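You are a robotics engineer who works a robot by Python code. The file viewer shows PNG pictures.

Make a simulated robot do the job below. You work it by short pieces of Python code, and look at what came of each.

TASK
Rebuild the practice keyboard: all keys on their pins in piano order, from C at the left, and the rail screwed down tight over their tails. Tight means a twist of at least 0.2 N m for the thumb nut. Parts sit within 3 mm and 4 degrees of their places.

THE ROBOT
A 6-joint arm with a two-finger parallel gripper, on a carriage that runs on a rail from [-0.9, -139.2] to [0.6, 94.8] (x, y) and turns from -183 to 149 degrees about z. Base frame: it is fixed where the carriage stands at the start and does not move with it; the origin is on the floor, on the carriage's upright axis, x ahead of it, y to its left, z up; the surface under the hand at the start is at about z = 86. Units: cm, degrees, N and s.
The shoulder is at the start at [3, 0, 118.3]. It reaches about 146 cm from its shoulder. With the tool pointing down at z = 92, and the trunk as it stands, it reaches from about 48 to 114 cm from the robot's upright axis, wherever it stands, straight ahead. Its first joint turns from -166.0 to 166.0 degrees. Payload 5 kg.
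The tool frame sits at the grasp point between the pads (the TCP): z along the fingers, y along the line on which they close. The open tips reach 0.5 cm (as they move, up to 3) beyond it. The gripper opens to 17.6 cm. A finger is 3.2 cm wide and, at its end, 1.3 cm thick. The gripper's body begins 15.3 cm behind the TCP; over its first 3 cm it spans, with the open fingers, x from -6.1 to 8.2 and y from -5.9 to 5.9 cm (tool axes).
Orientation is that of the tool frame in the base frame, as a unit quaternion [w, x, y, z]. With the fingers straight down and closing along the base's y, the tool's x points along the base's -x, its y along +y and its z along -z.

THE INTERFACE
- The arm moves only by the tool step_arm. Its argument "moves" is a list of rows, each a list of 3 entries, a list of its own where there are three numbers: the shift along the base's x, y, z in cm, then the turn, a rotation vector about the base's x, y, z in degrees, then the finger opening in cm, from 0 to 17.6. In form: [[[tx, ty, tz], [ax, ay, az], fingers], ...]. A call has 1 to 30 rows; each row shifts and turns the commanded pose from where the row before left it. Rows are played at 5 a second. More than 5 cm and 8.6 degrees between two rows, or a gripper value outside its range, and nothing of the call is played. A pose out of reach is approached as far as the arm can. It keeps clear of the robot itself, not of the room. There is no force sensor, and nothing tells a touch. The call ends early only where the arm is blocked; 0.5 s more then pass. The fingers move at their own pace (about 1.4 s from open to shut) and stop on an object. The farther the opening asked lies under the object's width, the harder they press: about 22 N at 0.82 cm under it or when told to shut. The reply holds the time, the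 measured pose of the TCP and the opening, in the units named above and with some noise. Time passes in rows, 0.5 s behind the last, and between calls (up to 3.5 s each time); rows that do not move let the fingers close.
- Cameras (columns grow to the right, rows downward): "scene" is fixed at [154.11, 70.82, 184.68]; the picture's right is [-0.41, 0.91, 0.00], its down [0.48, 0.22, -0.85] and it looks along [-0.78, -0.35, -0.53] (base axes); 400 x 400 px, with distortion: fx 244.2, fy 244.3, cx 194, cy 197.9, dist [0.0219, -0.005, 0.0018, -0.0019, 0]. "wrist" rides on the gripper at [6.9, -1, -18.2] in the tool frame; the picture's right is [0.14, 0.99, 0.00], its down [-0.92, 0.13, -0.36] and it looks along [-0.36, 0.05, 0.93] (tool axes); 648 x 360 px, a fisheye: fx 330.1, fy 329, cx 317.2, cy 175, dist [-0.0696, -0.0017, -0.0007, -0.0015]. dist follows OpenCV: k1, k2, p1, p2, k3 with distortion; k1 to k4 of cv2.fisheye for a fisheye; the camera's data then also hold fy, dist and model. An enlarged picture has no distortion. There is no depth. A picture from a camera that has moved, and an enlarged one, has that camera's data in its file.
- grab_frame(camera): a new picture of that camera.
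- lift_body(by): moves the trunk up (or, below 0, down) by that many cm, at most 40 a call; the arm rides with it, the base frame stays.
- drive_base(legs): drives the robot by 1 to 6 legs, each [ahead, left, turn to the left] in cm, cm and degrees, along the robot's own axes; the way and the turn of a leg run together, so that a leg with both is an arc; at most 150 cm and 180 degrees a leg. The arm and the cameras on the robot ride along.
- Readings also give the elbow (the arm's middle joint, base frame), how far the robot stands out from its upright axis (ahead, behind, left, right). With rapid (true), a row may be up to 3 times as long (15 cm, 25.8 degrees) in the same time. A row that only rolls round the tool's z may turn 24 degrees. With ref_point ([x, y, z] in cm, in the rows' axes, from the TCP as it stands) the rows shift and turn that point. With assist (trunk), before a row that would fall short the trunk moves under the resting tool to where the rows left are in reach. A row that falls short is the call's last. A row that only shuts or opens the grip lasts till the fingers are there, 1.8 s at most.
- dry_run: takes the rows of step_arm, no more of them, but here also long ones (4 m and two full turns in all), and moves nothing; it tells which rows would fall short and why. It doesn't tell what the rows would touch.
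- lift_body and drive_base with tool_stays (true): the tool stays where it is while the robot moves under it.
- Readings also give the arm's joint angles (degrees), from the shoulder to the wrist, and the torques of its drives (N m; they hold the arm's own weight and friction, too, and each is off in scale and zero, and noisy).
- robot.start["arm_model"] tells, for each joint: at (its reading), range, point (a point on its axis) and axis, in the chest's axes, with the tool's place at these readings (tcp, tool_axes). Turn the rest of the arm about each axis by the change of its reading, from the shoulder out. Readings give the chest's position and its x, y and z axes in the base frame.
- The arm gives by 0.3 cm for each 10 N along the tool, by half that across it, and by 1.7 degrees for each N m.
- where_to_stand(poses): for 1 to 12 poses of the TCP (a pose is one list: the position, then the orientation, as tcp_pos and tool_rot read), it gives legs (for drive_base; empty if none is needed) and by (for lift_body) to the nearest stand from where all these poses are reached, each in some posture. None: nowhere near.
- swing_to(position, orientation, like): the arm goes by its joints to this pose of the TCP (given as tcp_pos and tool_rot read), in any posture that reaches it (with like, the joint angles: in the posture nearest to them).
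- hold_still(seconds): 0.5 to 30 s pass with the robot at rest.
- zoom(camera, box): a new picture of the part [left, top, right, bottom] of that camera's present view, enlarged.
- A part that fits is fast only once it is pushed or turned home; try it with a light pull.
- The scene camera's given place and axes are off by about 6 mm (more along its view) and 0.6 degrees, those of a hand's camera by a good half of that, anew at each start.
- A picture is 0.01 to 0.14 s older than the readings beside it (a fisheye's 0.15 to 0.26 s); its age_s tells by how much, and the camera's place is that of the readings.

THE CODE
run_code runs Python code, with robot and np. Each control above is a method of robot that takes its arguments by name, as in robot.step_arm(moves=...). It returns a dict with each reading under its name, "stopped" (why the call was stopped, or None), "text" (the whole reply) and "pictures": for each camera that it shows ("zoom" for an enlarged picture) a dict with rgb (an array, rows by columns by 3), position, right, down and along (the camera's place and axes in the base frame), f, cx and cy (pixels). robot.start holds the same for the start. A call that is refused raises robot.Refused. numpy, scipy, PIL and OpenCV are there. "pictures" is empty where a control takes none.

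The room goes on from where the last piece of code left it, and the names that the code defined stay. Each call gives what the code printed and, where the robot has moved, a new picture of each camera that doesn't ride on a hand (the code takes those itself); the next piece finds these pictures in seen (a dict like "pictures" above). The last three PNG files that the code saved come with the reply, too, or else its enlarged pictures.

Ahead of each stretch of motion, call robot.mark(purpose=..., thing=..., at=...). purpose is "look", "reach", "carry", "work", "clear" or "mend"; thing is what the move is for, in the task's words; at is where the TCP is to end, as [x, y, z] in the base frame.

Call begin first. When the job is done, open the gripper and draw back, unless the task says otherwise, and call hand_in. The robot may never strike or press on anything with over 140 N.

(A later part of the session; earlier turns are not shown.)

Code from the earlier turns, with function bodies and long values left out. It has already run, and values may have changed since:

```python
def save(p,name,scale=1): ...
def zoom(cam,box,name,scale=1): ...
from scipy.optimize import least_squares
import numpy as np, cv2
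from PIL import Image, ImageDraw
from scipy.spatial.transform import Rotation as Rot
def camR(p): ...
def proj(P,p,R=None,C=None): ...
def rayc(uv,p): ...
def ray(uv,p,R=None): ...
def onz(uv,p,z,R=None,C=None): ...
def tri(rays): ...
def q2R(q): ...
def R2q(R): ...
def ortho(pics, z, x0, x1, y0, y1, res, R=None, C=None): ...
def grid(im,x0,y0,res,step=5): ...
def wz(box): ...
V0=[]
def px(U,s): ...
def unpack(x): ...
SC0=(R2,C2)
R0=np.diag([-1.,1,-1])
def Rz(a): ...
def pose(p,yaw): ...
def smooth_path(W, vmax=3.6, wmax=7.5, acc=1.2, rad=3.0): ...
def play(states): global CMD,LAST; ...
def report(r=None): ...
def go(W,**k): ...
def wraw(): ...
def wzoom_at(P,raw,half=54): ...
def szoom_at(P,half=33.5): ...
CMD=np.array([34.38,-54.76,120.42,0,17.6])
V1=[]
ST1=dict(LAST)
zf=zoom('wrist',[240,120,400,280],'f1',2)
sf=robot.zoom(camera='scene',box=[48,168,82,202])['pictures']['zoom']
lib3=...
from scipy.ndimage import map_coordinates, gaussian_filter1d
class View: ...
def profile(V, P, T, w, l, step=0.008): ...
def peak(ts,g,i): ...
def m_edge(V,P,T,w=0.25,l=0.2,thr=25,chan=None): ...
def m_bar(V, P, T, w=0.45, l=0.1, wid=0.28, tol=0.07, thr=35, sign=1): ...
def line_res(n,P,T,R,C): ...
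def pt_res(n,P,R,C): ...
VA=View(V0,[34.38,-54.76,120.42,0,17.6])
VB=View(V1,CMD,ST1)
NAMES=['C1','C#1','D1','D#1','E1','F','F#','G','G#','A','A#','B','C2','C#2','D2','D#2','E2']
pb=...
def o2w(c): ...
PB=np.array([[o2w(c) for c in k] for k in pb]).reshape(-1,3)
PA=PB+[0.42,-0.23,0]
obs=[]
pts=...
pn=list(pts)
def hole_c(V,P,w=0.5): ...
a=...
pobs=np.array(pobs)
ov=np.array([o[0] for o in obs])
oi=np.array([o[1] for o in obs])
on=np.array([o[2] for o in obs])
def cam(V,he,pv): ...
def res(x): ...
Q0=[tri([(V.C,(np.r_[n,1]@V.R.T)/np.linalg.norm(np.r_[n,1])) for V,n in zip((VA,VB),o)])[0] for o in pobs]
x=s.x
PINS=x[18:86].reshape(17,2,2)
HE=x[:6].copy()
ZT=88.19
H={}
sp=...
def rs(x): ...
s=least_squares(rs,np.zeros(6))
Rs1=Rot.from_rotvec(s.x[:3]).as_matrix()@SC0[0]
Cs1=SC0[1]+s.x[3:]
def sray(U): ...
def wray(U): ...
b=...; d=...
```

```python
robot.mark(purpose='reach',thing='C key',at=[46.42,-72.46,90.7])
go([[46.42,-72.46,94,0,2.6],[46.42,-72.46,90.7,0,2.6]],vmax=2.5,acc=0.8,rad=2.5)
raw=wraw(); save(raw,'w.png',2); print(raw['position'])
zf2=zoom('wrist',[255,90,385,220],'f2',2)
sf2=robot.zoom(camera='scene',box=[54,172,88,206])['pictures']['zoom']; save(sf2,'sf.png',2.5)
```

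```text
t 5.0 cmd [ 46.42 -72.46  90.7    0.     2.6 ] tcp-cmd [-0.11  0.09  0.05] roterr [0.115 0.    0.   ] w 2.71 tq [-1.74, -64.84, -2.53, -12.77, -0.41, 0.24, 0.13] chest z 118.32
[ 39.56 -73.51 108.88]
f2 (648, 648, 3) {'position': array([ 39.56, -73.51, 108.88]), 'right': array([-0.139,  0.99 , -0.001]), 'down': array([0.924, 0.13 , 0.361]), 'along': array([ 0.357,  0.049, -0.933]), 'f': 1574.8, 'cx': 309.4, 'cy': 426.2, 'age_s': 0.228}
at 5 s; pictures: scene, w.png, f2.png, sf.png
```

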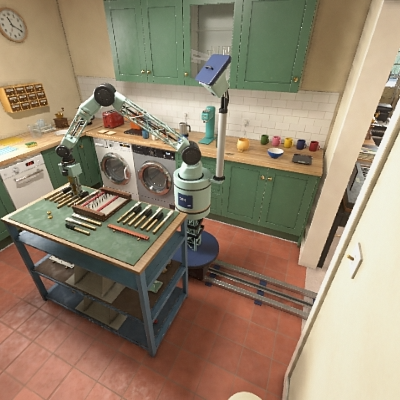

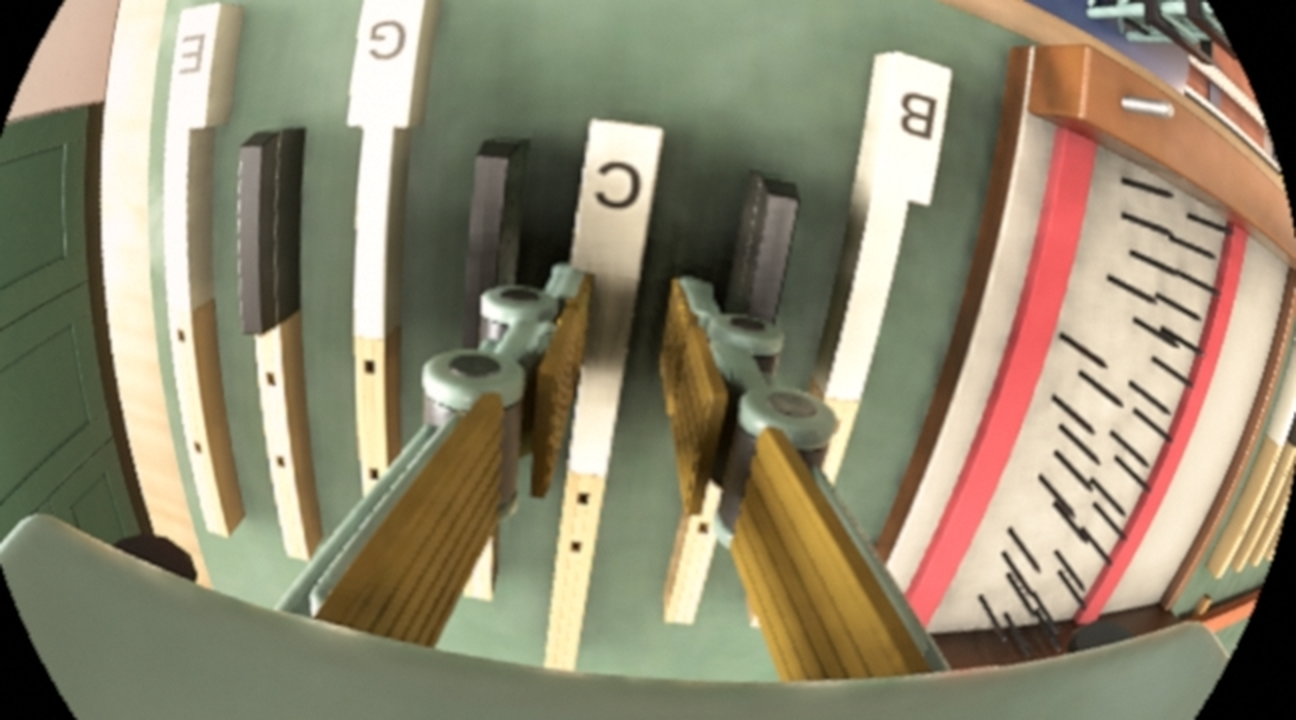

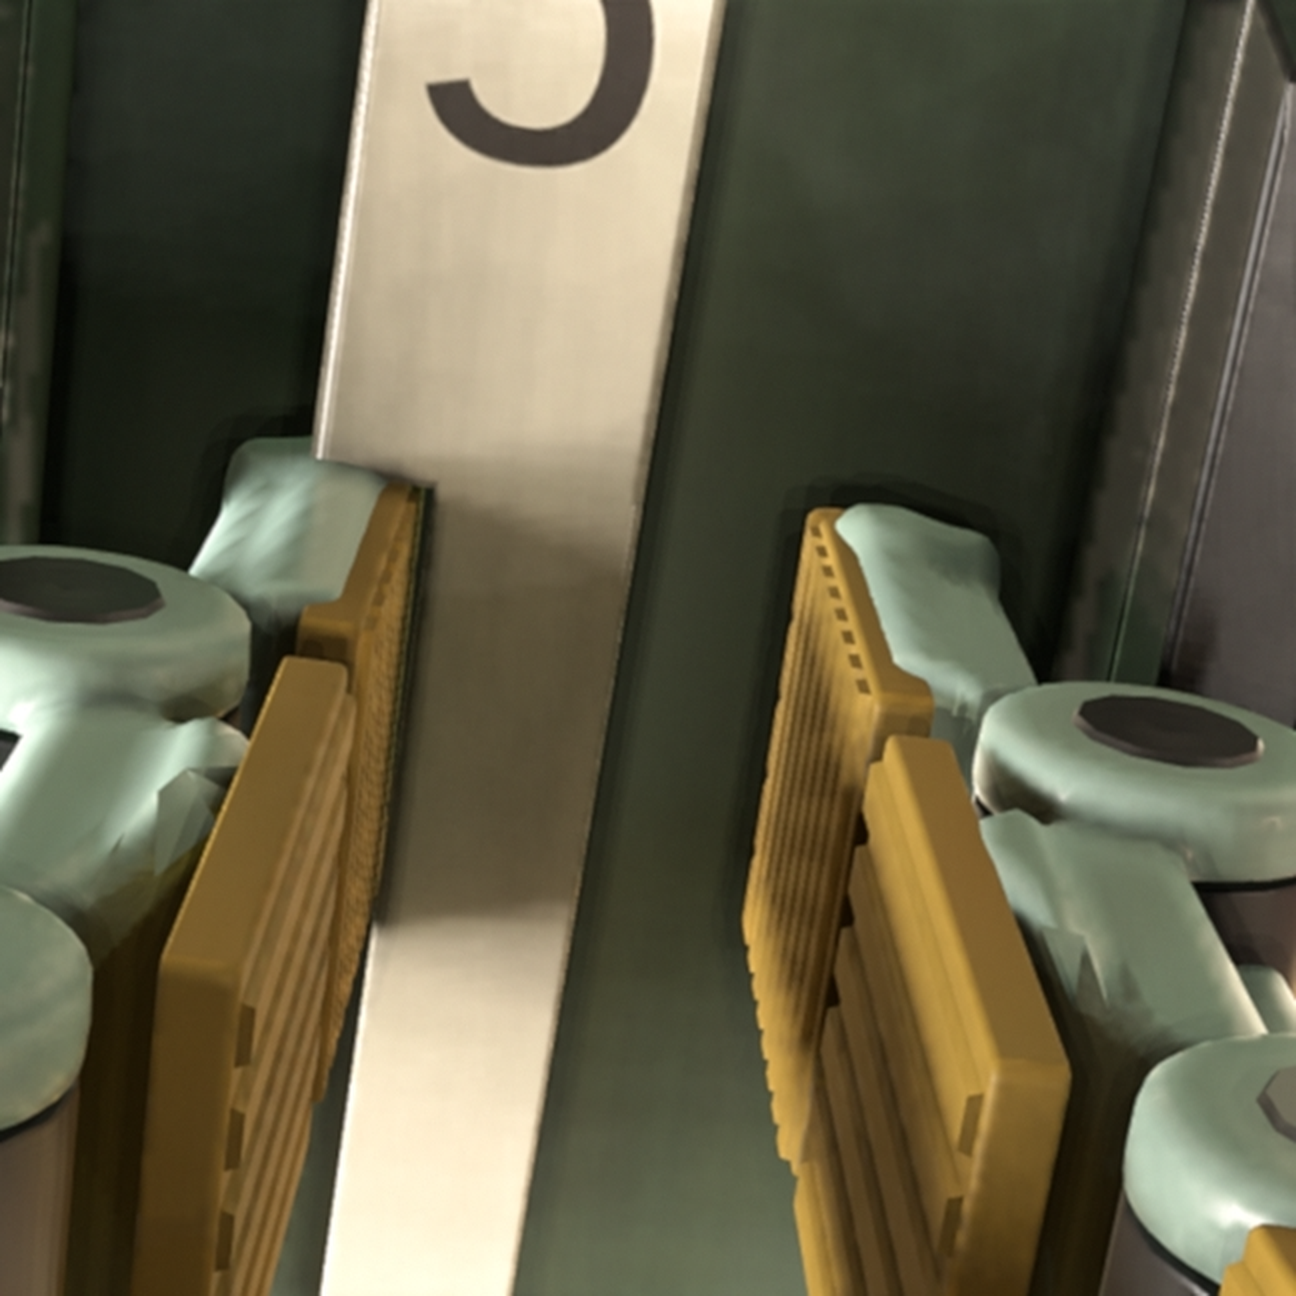

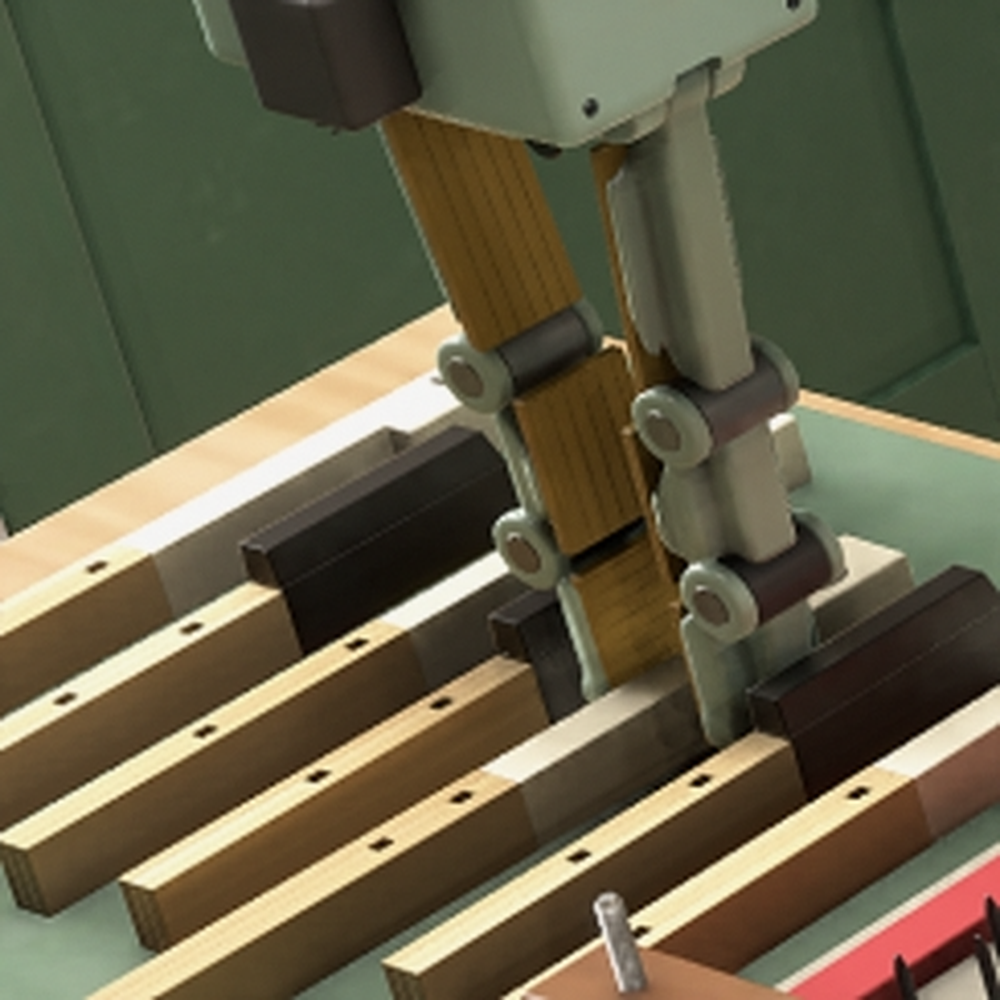

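```python
def take(cxs,cys,extra=()):
    ps=[wz([cx-54,cy-54,cx+54,cy+54]) for cx in cxs for cy in cys]+[wz(b) for b in extra]
    V=View(ps,CMD,dict(LAST)); V.R,V.C=cam(V,HE,np.zeros(6)); return V
VC=take(range(120,600,88),(54,138,222,306))
grid(VC.ortho(ZT,34,68,-94,-56,0.03),34,-94,0.03,2).save('a.png')
print(smooth_path([[52.3,-72.9,98,0,3.2],[46.42,-72.46,94,0,2.6],[46.42,-72.46,90.7,0,2.6]],vmax=2.5,acc=0.8,rad=2.5))
print(LAST['text'])
save(szoom_at([55,-70,88]),'s.png',2.5)
```

```text
[[ 51.843 -72.866  97.689   0.      3.153]
 [ 50.777 -72.786  96.964   0.      3.045]
 [ 49.103 -72.661  95.825   0.      2.874]
 [ 47.338 -72.529  94.362   0.      2.694]
 [ 46.497 -72.466  92.54    0.      2.608]
 [ 46.42  -72.46   91.254   0.      2.6  ]
 [ 46.42  -72.46   90.7     0.      2.6  ]]
time_s: 5.0
tcp_pos: [46.31, -72.37, 90.75]
tool_rot: [0.0, 0.0, 1.0, 0.001]
gripper_width: 2.71
joint angles: [59.1, 48.5, 0.0, 92.9, -0.2, 38.7, -58.9]
joint torques: [-1.74, -64.84, -2.53, -12.77, -0.41, 0.24, 0.13]
elbow: [29.28, -44.41, 157.95]
joints allow a turn about the tool's z of: [230.0, -110.0]
trunk travel left (down, up): [-15.0, 20.0]
robot x, y, heading: [-0.13, 0.25, -0.1]
stands out: [53.2, 24.7, 117.9, 162.3]
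chest position: [0.0, -0.02, 118.32]
chest axes: [[1.0, 0.0001, 0.0], [-0.0001, 1.0, 0.0], [0.0, 0.0, 1.0]]
at 5 s; pictures: a.png, s.png
```

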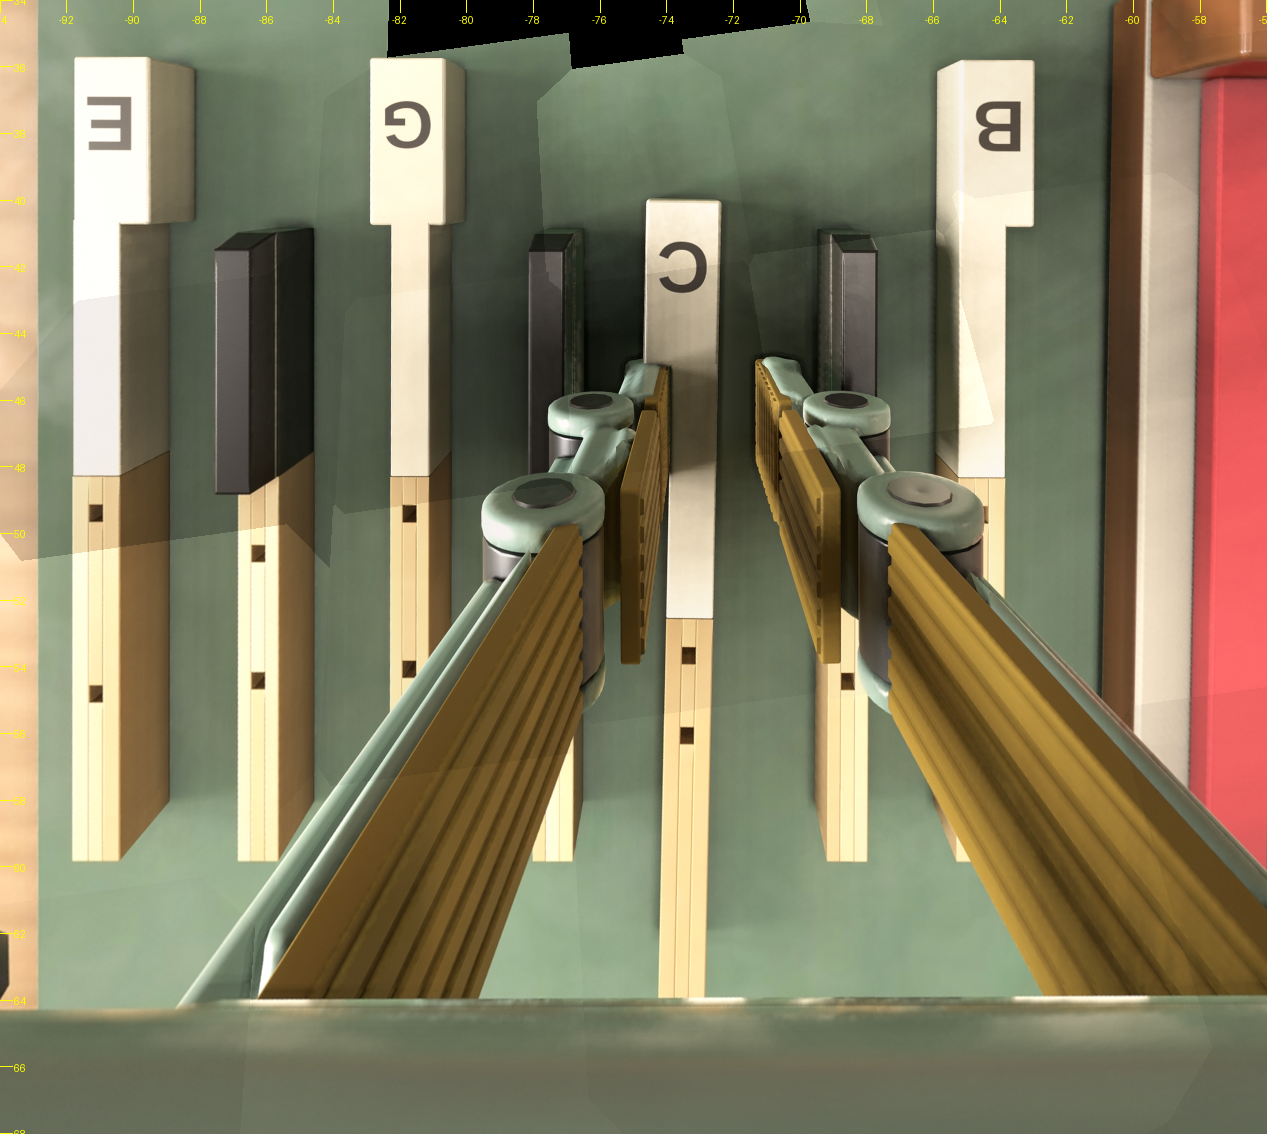

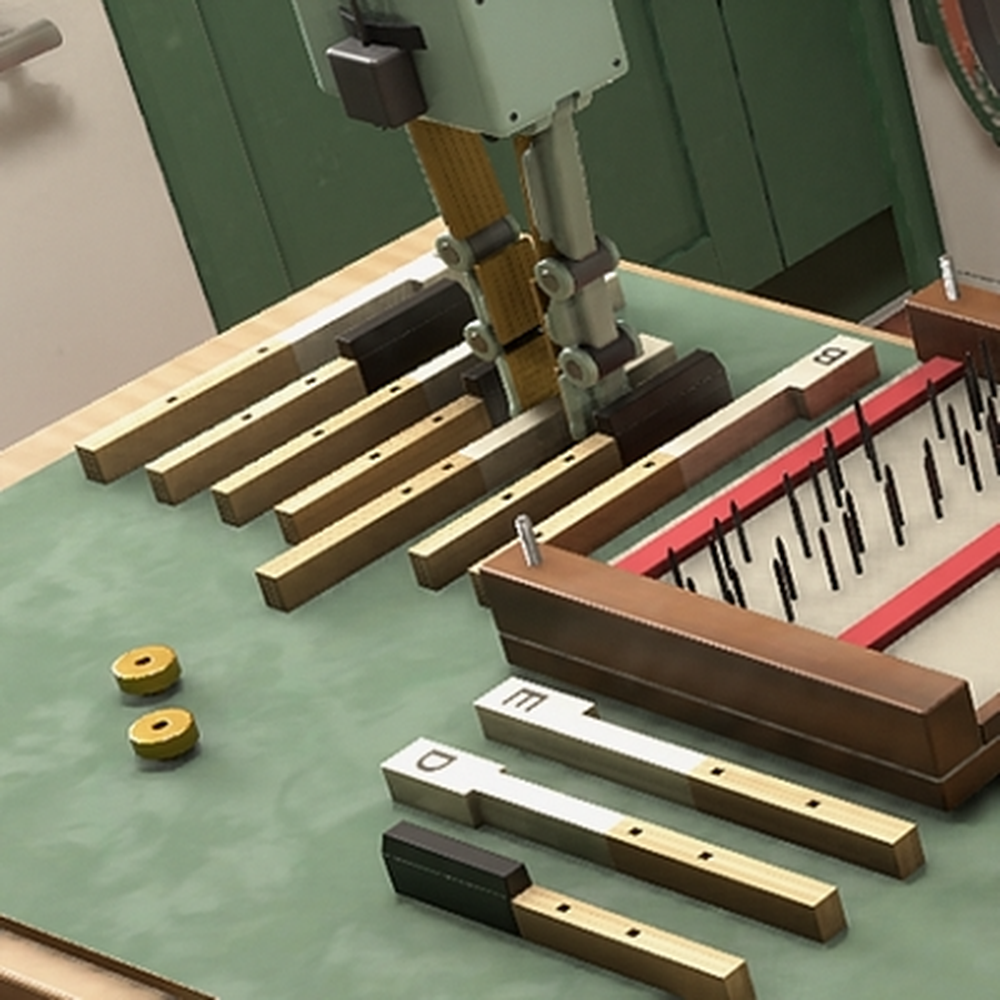

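```python
ZB=88.0; ZPIN=91.6
def pin_obs(V,idx=range(34),hs=(0.8,1.3,1.8,2.3,2.8),w=0.32,vis=None):
    o=[]
    for i in idx:
        for h in hs:
            P=np.r_[PINS.reshape(-1,2)[i],ZB+h]
            if vis is not None and not vis(P): continue
            m=m_bar(V,P,[0,0,1],w=w,l=0.12,wid=0.3,tol=0.04)
            if m is not None: o.append((P,[0,0,1.],m[0]))
    return o
def solve_pose(V,lines,pts=(),prior=None,sp=0.15,sr=0.2,sig=0.012):
    R0_,C0_=(V.R,V.C) if prior is None else prior
    LP=np.array([o[0] for o in lines]);LT=np.array([o[1] for o in lines],float);Ln=np.array([o[2] for o in lines])
    PP=np.array([o[0] for o in pts]).reshape(-1,3);Pn=np.array([o[1] for o in pts]).reshape(-1,2)
    def f(x):
        R=Rot.from_rotvec(x[:3]).as_matrix()@R0_; C=C0_+x[3:]
        r=[x[:3]/np.radians(sr),x[3:]/sp,pt_res(Pn,PP,R,C).ravel()/sig]
        if len(lines): r.append(line_res(Ln,LP,LT,R,C)/sig)
        return np.concatenate(r)
    x0=np.r_[Rot.from_matrix(V.R@R0_.T).as_rotvec(),V.C-C0_]
    s=least_squares(f,x0,loss='soft_l1',x_scale=[.002]*3+[.05]*3)
    s=least_squares(f,s.x,loss='cauchy',f_scale=1.5,x_scale=[.002]*3+[.05]*3)
    V.R=Rot.from_rotvec(s.x[:3]).as_matrix()@R0_; V.C=C0_+s.x[3:]
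    r=s.fun[6:]*sig
    V.cov=np.linalg.inv(s.jac.T@s.jac)
    return len(r),np.median(np.abs(r)),np.mean(np.abs(r)<0.04)
def incmd(V):
    T=Rz(V.cmd[3])@R0
    return T.T@(V.C-V.cmd[:3]),T.T@V.R
def hpts(V,keys):
    o=[]
    for k in keys:
        h=hole_c(V,H[k],w=0.6)
        if h is not None: o.append((H[k],V.n(h[0])))
    return o
for it in range(2):
    print(solve_pose(VC,pin_obs(VC,w=0.45 if it==0 else 0.3),hpts(VC,['G1','G2','bbb1','bbb2','E1','E2']),prior=cam(VC,HE,np.zeros(6))))
RT=incmd(VB)[1]
for V in (VA,VB,VC):
    c,R=incmd(V); print(c,np.degrees(Rot.from_matrix(R@RT.T).as_rotvec()),'given',V.C-cam(V,HE,np.zeros(6))[1],np.degrees(Rot.from_matrix(V.R@cam(V,HE,np.zeros(6))[0].T).as_rotvec()))
h1=hole_c(VC,[53.45,-73.3,ZT]);h2=hole_c(VC,[55.85,-73.35,ZT]);print(h1,h2)
for x in (41,43,49,51,55,58,61):
    a=m_edge(VC,np.array([x,-72.55,ZT]),[1,0,0],w=0.4); print(x,None if a is None else VC.back(a,ZT))
```

```text
(162, np.float64(0.0025318405388288223), np.float64(0.9876543209876543))
(162, np.float64(0.002837318941898148), np.float64(1.0))
[  7.03   -0.82  -18.322] [ 0.157 -0.188 -0.175] given [-0.053  0.025 -0.062] [0.018 0.009 0.023]
[  6.953  -0.832 -18.236] [0. 0. 0.] given [ 0.054 -0.017  0.062] [-0.017  0.013 -0.039]
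[  7.119  -0.83  -18.146] [ 0.222 -0.217 -0.064] given [-0.272  0.066 -0.038] [-0.015 -0.13  -0.151]
(array([ 53.426, -73.327,  88.19 ]), np.float64(0.41288170676116814), np.float64(0.4246259330495261)) (array([ 55.83 , -73.382,  88.19 ]), np.float64(0.41207503685950175), np.float64(0.39682540704956093))
41 [ 41.    -72.419  88.19 ]
43 [ 43.001 -72.39   88.19 ]
49 [ 49.    -72.525  88.19 ]
51 [ 51.    -72.572  88.19 ]
55 [ 54.997 -72.667  88.19 ]
58 [ 57.994 -72.741  88.19 ]
61 [ 60.99  -72.814  88.19 ]
at 5 s; pictures: none, as the robot has not moved
```

```python
robot.mark(purpose='mend',thing='C key',at=[50.7,-73.22,90.7])
go([[46.9,-72.9,90.7,-0.4,2.6],[50.7,-73.22,90.7,-1.2,2.6]],vmax=2.0,acc=0.8,rad=0.5)
def grip(w):
    s=CMD.copy(); s[4]=w; r=play([s]); report(); return r
raw=wraw(); save(raw,'w.png',2)
```

```text
t 6.4 cmd [ 50.7  -73.22  90.7   -1.2    2.6 ] tcp-cmd [-0.03 -0.02  0.07] roterr [0.233 0.341 0.283] w 2.71 tq [0.92, -68.66, -0.63, -15.92, -0.39, 0.02, 0.1] chest z 118.32
at 6 s; pictures: scene, w.png
```

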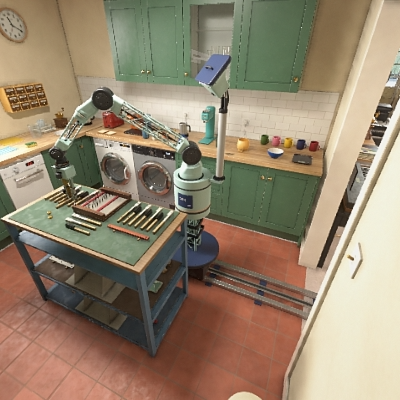

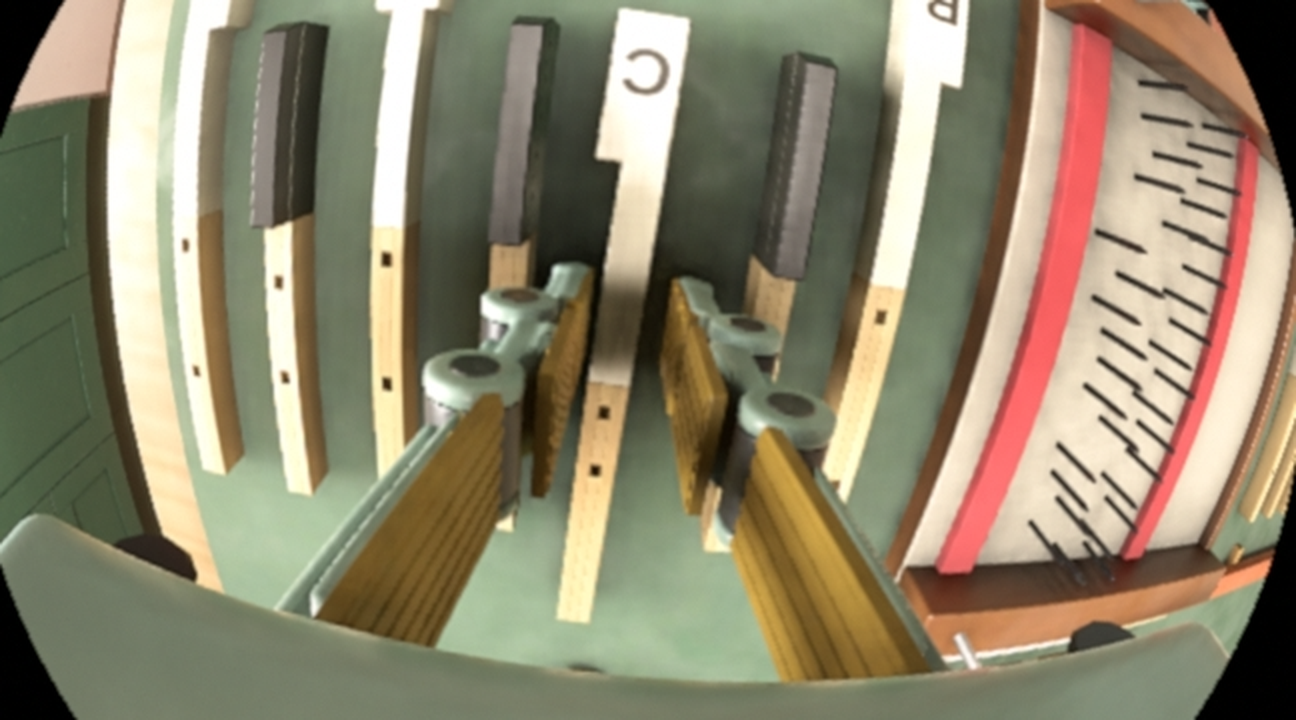

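```python
robot.mark(purpose='reach',thing='C key',at=[50.7,-73.22,90.7])
grip(0.0)
VD=take(range(120,600,88),(54,138,222,306))
for it in range(2):
    print(solve_pose(VD,pin_obs(VD,w=0.45 if it==0 else 0.3),hpts(VD,['G1','G2','bbb1','bbb2','E1','E2']),prior=cam(VD,HE,np.zeros(6))))
c,R=incmd(VD); print(c,np.degrees(Rot.from_matrix(R@RT.T).as_rotvec()),VD.C)
grid(VD.ortho(ZT,39,66,-80,-66,0.02),39,-80,0.02,1).save('a.png')
zoom('wrist',[255,110,385,240],'f2',2)
sf2=robot.zoom(camera='scene',box=[50,176,84,210])['pictures']['zoom']; save(sf2,'sf.png',2.5)
```

```text
t 7.2 cmd [ 50.7  -73.22  90.7   -1.2    0.  ] tcp-cmd [-0.04 -0.03  0.07] roterr [0.233 0.341 0.283] w 1.41 tq [-0.28, -66.44, -2.27, -16.41, -0.31, 0.15, 0.14] chest z 118.32
(165, np.float64(0.001959970364221686), np.float64(0.9818181818181818))
(163, np.float64(0.0018417630607635571), np.float64(0.9877300613496932))
[  7.018  -0.876 -18.168] [ 0.157 -0.118 -0.279] [ 43.665 -73.949 108.868]
f2 (648, 648, 3) {'position': array([ 43.71, -74.02, 108.98]), 'right': array([-0.119,  0.993,  0.001]), 'down': array([0.927, 0.111, 0.357]), 'along': array([ 0.354,  0.044, -0.934]), 'f': 1586.9, 'cx': 309.7, 'cy': 323.8, 'age_s': 0.216}
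at 7 s; pictures: scene, a.png, f2.png, sf.png
```

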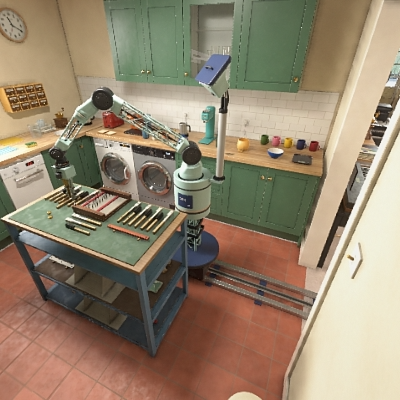

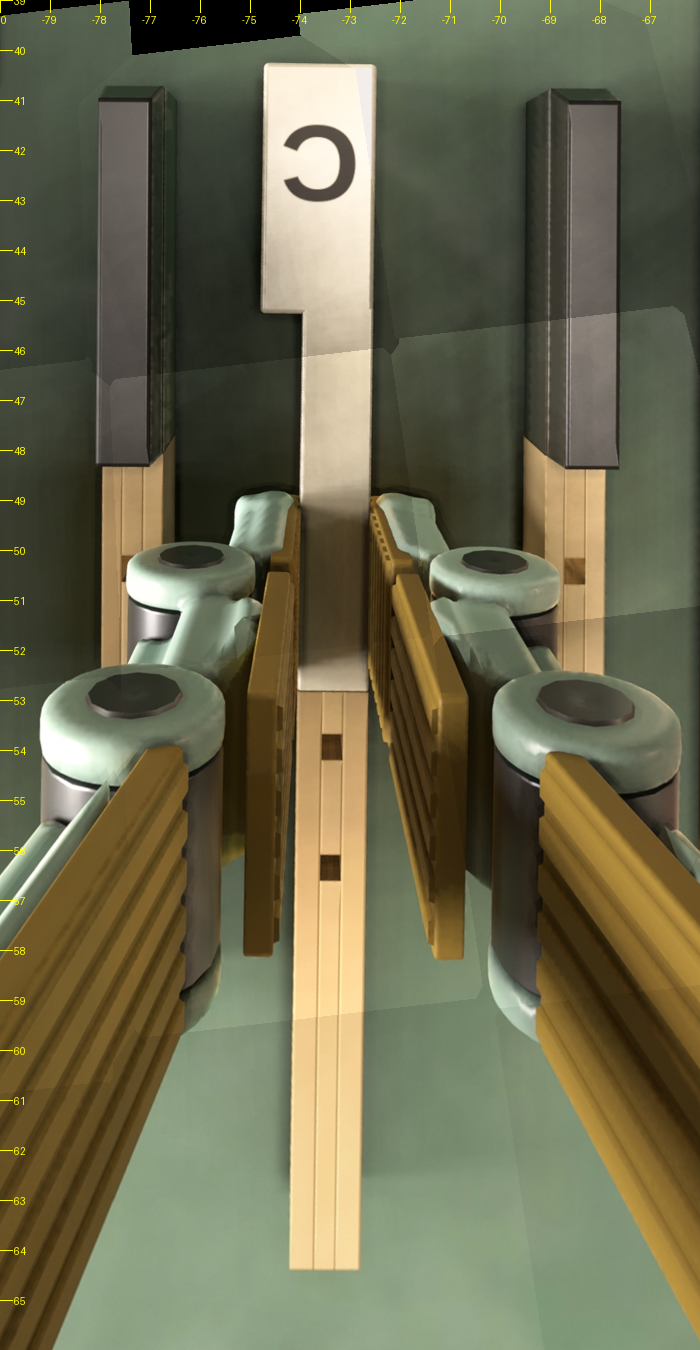

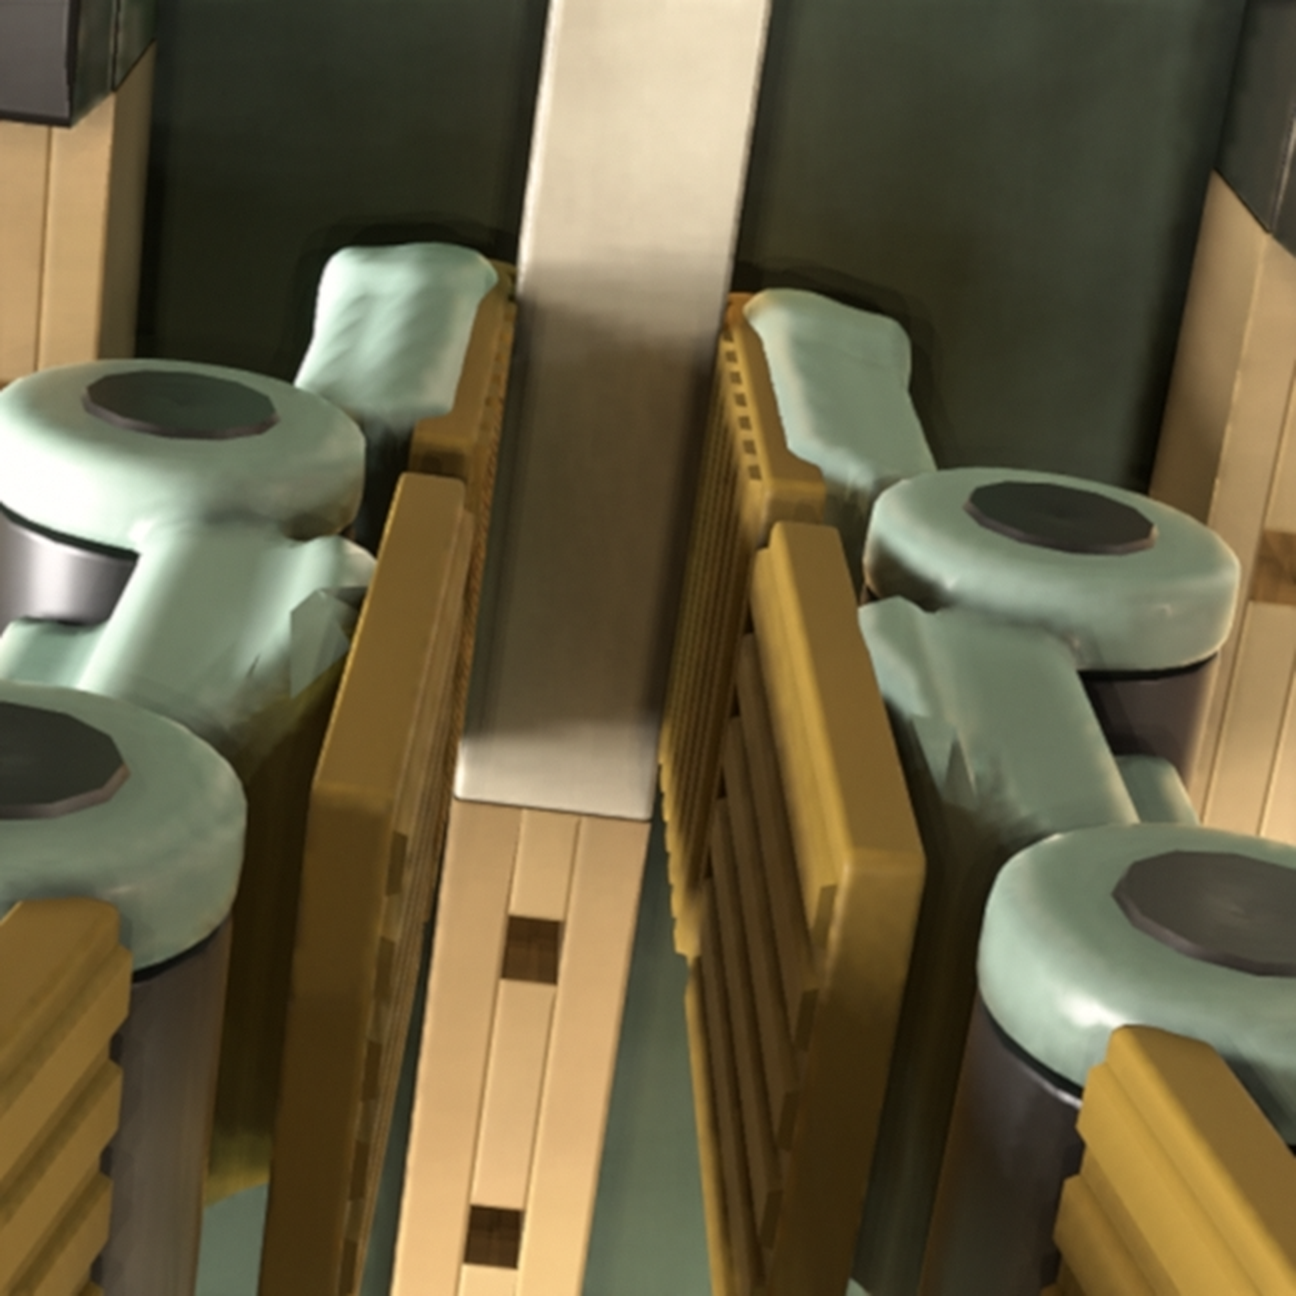

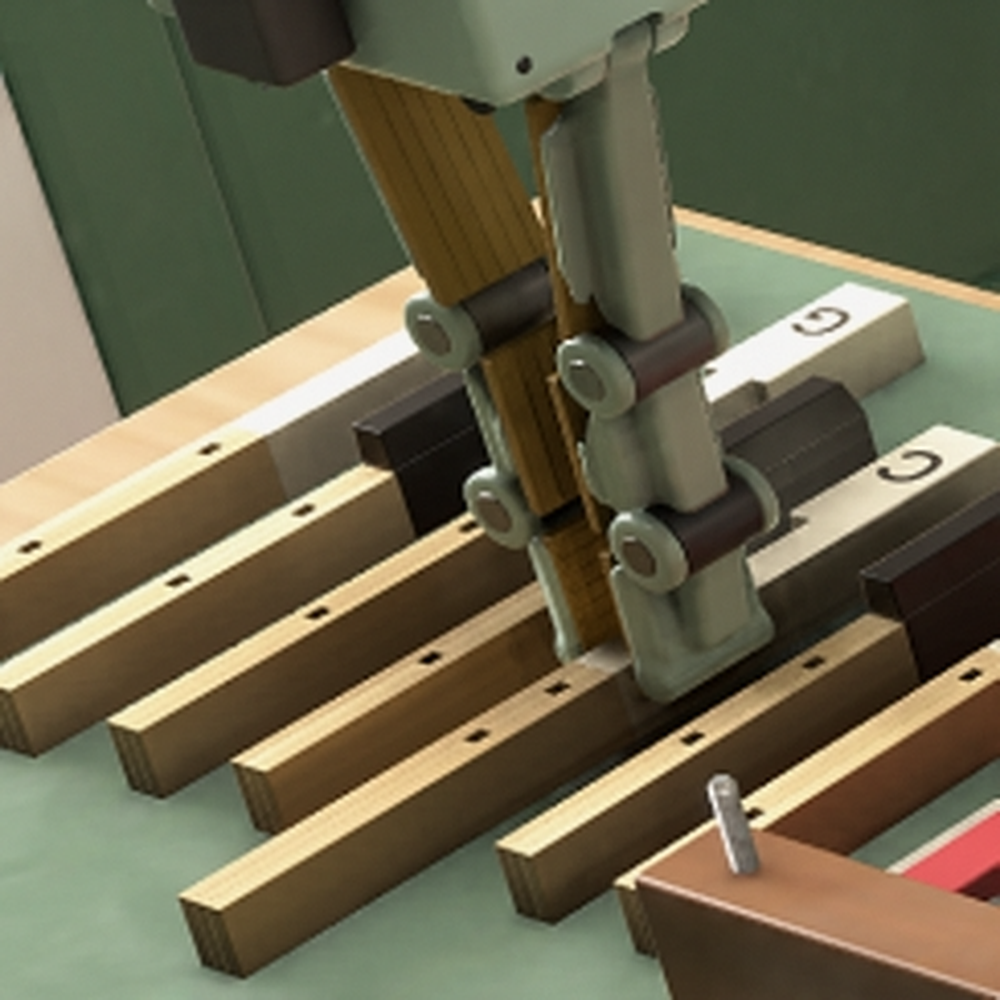

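```python
lib4='''
KT=2.08
def hole_m(V,P,T,w=0.5):
    P=np.array(P,float); T=np.asarray(T,float); N=np.cross([0,0,1.],T); a=b=None
    for it in range(2):
        a=m_bar(V,P,T,w=w,l=0.1,wid=0.41,tol=0.04,thr=8)
        if a is None: return None
        Q=V.back(a[0],P[2]); P=P+N*((Q-P)@N)
        b=m_bar(V,P,N,w=w+0.05,l=0.1,wid=0.505,tol=0.035,thr=8)
        if b is None: return None
        Q=V.back(b[0],P[2]); P=P+T*((Q-P)@T); w=0.42
    return P
def hole_find(V,P,T,rs=0.8,rt=0.4):
    # coarse: darkest hole-sized box with a bright rim
    P=np.array(P,float);T=np.asarray(T,float);N=np.cross([0,0,1.],T); st=0.02
    ss=np.arange(-rs-0.45,rs+0.45,st); ts=np.arange(-rt-0.4,rt+0.4,st)
    im=V.sample(V.n(P+ss[:,None,None]*T+ts[None,:,None]*N))
    if im is None: return None
    g=im[...,:2].mean(2).astype(np.float32)
    inn=cv2.blur(g,(17,21)); sd=cv2.blur(g,(5,21)); tb=cv2.blur(g,(17,5))
    rim=np.minimum(np.minimum(np.roll(sd,15,1),np.roll(sd,-15,1)),np.minimum(np.roll(tb,18,0),np.roll(tb,-18,0)))
    sc=rim-inn; sc[:22]=-1e3; sc[-22:]=-1e3; sc[:,:19]=-1e3; sc[:,-19:]=-1e3
    i,j=np.unravel_index(np.argmax(sc),sc.shape)
    if sc[i,j]<8: return None
    return hole_m(V,P+ss[i]*T+ts[j]*N,T,w=0.42)
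def key_meas(V,h1,ang,spacing,wid,ss,rs=0.8,rt=0.4,verbose=True):
    # ang: direction head->tail in degrees; key top plane z=h1[2]
    T=np.array([np.cos(np.radians(ang)),np.sin(np.radians(ang)),0]);N=np.cross([0,0,1.],T); z=h1[2]
    a=hole_find(V,h1,T,rs,rt)
    if a is None: print('no hole 1'); return None
    b=hole_find(V,a+T*spacing,T,0.25,0.25)
    rows=[];E=[]
    for it in range(2):
        E=[]
        for s in ss:
            for sg in(-1,1):
                m=m_edge(V,a+T*s+N*sg*wid/2,T,w=0.22 if it==0 else 0.1,l=0.2,thr=14)
                if m is not None:
                    Q=V.back(m,z)-a; E.append((Q@T,sg,Q@N))
        E=np.array(E)
        def f(x):
            r=[(E[:,2]-x[0]-x[1]*E[:,0]-E[:,1]*x[2]/2)/0.012,[x[0]/0.01,(x[2]-wid)/0.05]]
            if b is not None: r.append([((b-a)@N-x[0]-x[1]*spacing)/0.01])
            return np.concatenate(r)
        s_=least_squares(f,[0,0,wid],loss='soft_l1'); s_=least_squares(f,s_.x,loss='cauchy'); x=s_.x
        ang+=np.degrees(np.arctan(x[1])); a=a+N*x[0]; wid=x[2]
        T=np.array([np.cos(np.radians(ang)),np.sin(np.radians(ang)),0]);N=np.cross([0,0,1.],T)
    ends=[]
    for s in (-13.65,10.45):
        s=s if spacing_is_white(spacing) else {-13.65:-9.6,10.45:9.22}[s]
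        m=m_edge(V,a+T*s,N,w=0.3,l=0.15,thr=14); ends.append(np.nan if m is None else (V.back(m,z)-a)@T)
    inl=np.mean(np.abs(s_.fun)<2.5)
    if verbose: print('key h1',a,'ang %.2f wid %.3f sp %s ends'%(ang,wid,None if b is None else round((b-a)@T,3)),np.round(ends,3),'n',len(E),'inl %.2f'%inl)
    return dict(h1=a,ang=ang,T=T,wid=wid,sp=None if b is None else (b-a)@T,ends=ends,inl=inl)
def spacing_is_white(sp): return abs(sp-3.82)>0.03
'''
open('lib4.py','w').write(lib4); exec(lib4)
SSW=list(np.arange(-8.2,-5.3,0.4))+list(np.arange(-0.6,10.1,0.6))
SP={n:np.linalg.norm(p[0]-p[1]) for n,p in zip(NAMES,PINS)}
km=key_meas(VD,np.array([53.9,-73.35,ZT]),-0.7,SP['C1'],1.4,SSW)
FANG=-90-1.04
def target_cmd(name,cmd,h1b,ang,bias=(0,0)):
    # h1b: front hole at the key's underside, world; returns commanded x,y,yaw that puts the holes over the pins
    p=PINS[NAMES.index(name)]; dy=(FANG-ang+180)%360-180
    T=np.array([np.cos(np.radians(ang)),np.sin(np.radians(ang)),0]); mid=h1b+T*SP[name]/2
    off=Rz(dy)@(mid-cmd[:3]); xy=p.mean(0)+bias-off[:2]
    return xy,cmd[3]+dy
xy,yaw=target_cmd('C1',CMD,km['h1'],km['ang']); print(xy,yaw)
GR=dict(V=VD,km=km,name='C1',cmd=CMD.copy())
robot.mark(purpose='carry',thing='C key',at=[xy[0],xy[1],95])
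go([[CMD[0],CMD[1],97.5,CMD[3],0],[53.5,-64,101.5,-30,0],[xy[0],xy[1],101,yaw,0],[xy[0],xy[1],96.9,yaw,0]],rad=3.5)
raw=wraw(); save(raw,'w.png',2)
save(szoom_at([57,-48,93],25),'s.png',2.5)
```

```text
key h1 [ 53.932 -73.378  88.19 ] ang -0.80 wid 1.408 sp 2.414 ends [-13.663  10.451] n 52 inl 1.00
[ 59.563 -45.293] -91.43930696836551
t 11.1 cmd [ 59.563 -45.293  96.9   -91.439   0.   ] tcp-cmd [-0.053 -0.047  0.06 ] roterr [0.164 0.16  0.063] w 1.41 tq [0.03, -53.63, -1.48, -13.33, -0.25, -0.13, 0.1] chest z 118.32
at 11 s; pictures: scene, w.png, s.png
```

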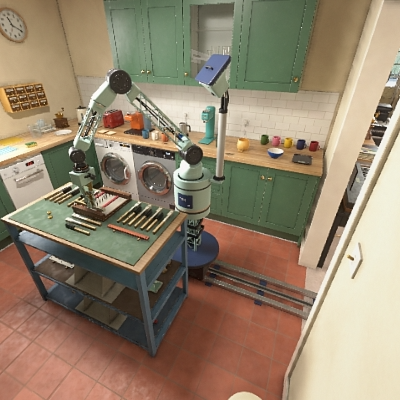

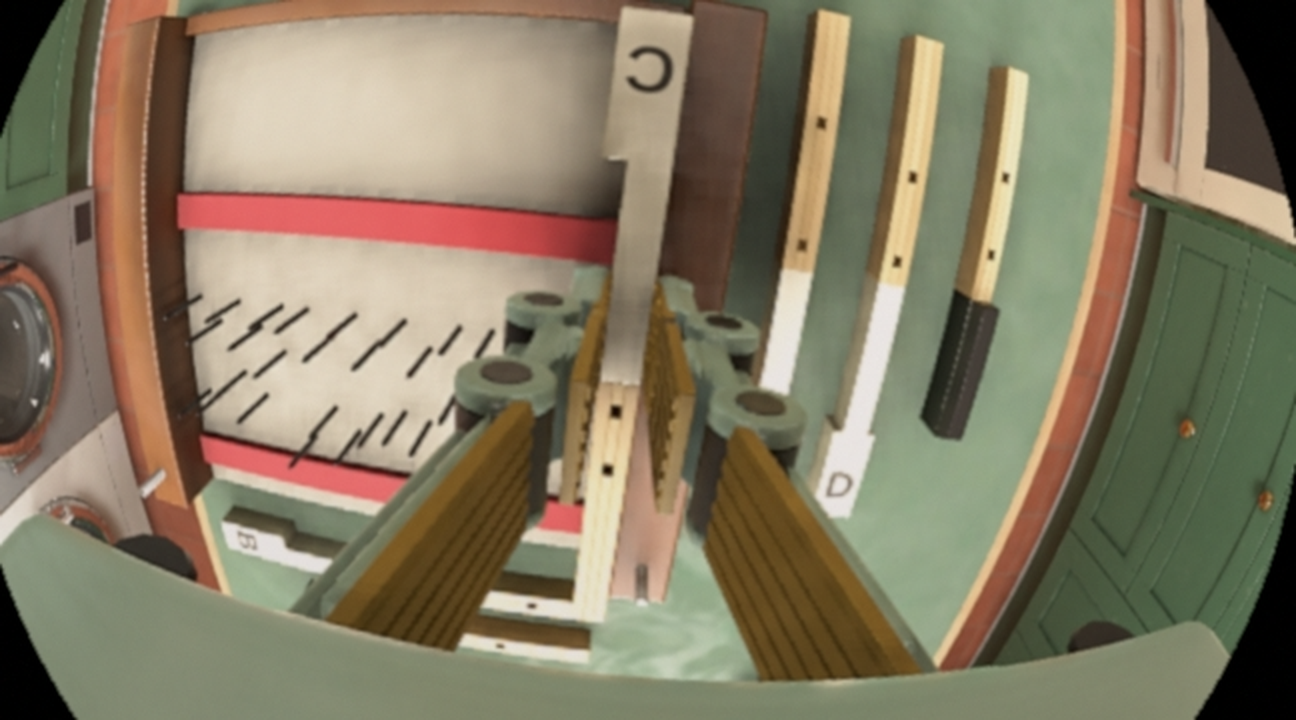

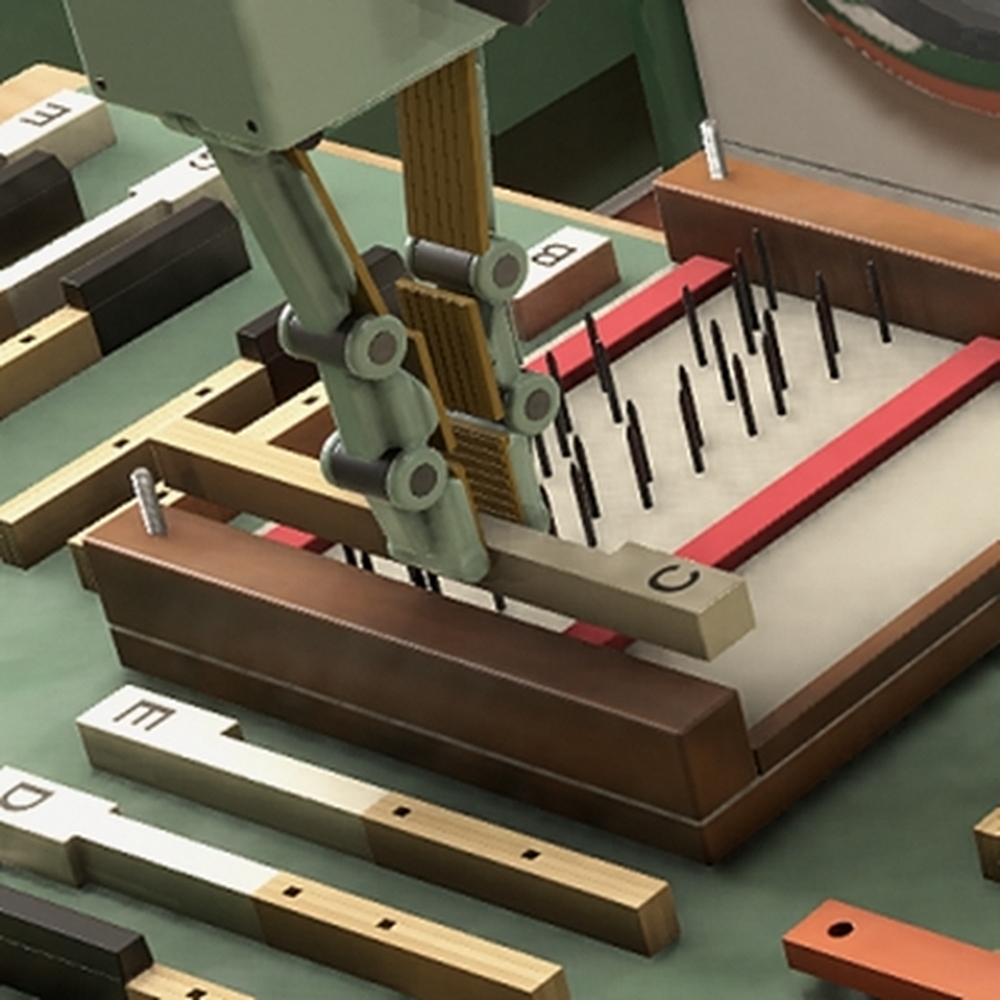

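```python
VE=take(range(100,560,88),(54,138,222,290))
def finger_mask_vis(V,half=0.75):
    # True where a world point is not hidden by the fingers, the held key or the gripper body
    def vis(P):
        q=RT@(V.R.T@(np.asarray(P)-V.C))   # tool axes, from the camera
        a=q[0]/q[2]; b=q[1]/q[2]
        if a<-1.12: return False
        if a>-0.20: lo,hi=(0.8-half-1.0)/20.5,(0.8+half+1.0)/20.5
        elif a>-0.29: lo,hi=(0.8-half-1.6)/21,(0.8+half+1.6)/21
        elif a>-0.40: lo,hi=-0.16-0.0,0.25
        elif a>-0.75: lo,hi=-0.25,0.37
        else: lo,hi=-0.25+(a+0.75)*1.1,0.37-(a+0.75)*1.1
        return not(lo-0.01<b<hi+0.01)
    return vis
vis=finger_mask_vis(VE)
for it in range(3):
    ob=pin_obs(VE,w=0.45 if it==0 else 0.3,vis=vis)
    print(solve_pose(VE,ob,prior=cam(VE,HE,np.zeros(6))))
c,R=incmd(VE); print(c,np.degrees(Rot.from_matrix(R@RT.T).as_rotvec()),VE.C,np.sqrt(np.diag(VE.cov)))
def draw(V,z,box,res,pts=(),name='a.png',col=(0,255,255)):
    I=grid(V.ortho(z,*box,res),box[0],box[2],res,1 if res<0.025 else 2); d=ImageDraw.Draw(I)
    for P in pts:
        Q=V.back(V.n(P),z); r=(Q[0]-box[0])/res; c=(Q[1]-box[2])/res
        d.ellipse([c-2,r-2,c+2,r+2],fill=col)
    I.save(name)
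draw(VE,91.6,(33,78,-64,-33),0.033,[o[0] for o in ob]+[np.r_[p,ZPIN] for p in PINS.reshape(-1,2)]+[np.array([61.51,-57.8,94.19]),np.array([61.51,-57.8,91.75])])
VV=View(VE.pics); VV.R,VV.C=VD.R,VD.C
km2=key_meas(VV,km['h1'],km['ang'],SP['C1'],km['wid'],SSW)
```

```text
(105, np.float64(0.002610744029173162), np.float64(0.9904761904761905))
(101, np.float64(0.0026348862629692604), np.float64(1.0))
(101, np.float64(0.0026943625771993496), np.float64(1.0))
[  6.91   -0.714 -18.264] [ 0.272  0.092 -0.223] [ 59.023 -38.367 115.164] [0.002 0.002 0.    0.061 0.062 0.15 ]
key h1 [ 53.942 -73.372  88.19 ] ang -0.81 wid 1.413 sp 2.414 ends [-13.674  10.463] n 52 inl 0.95
at 11 s; pictures: a.png
```

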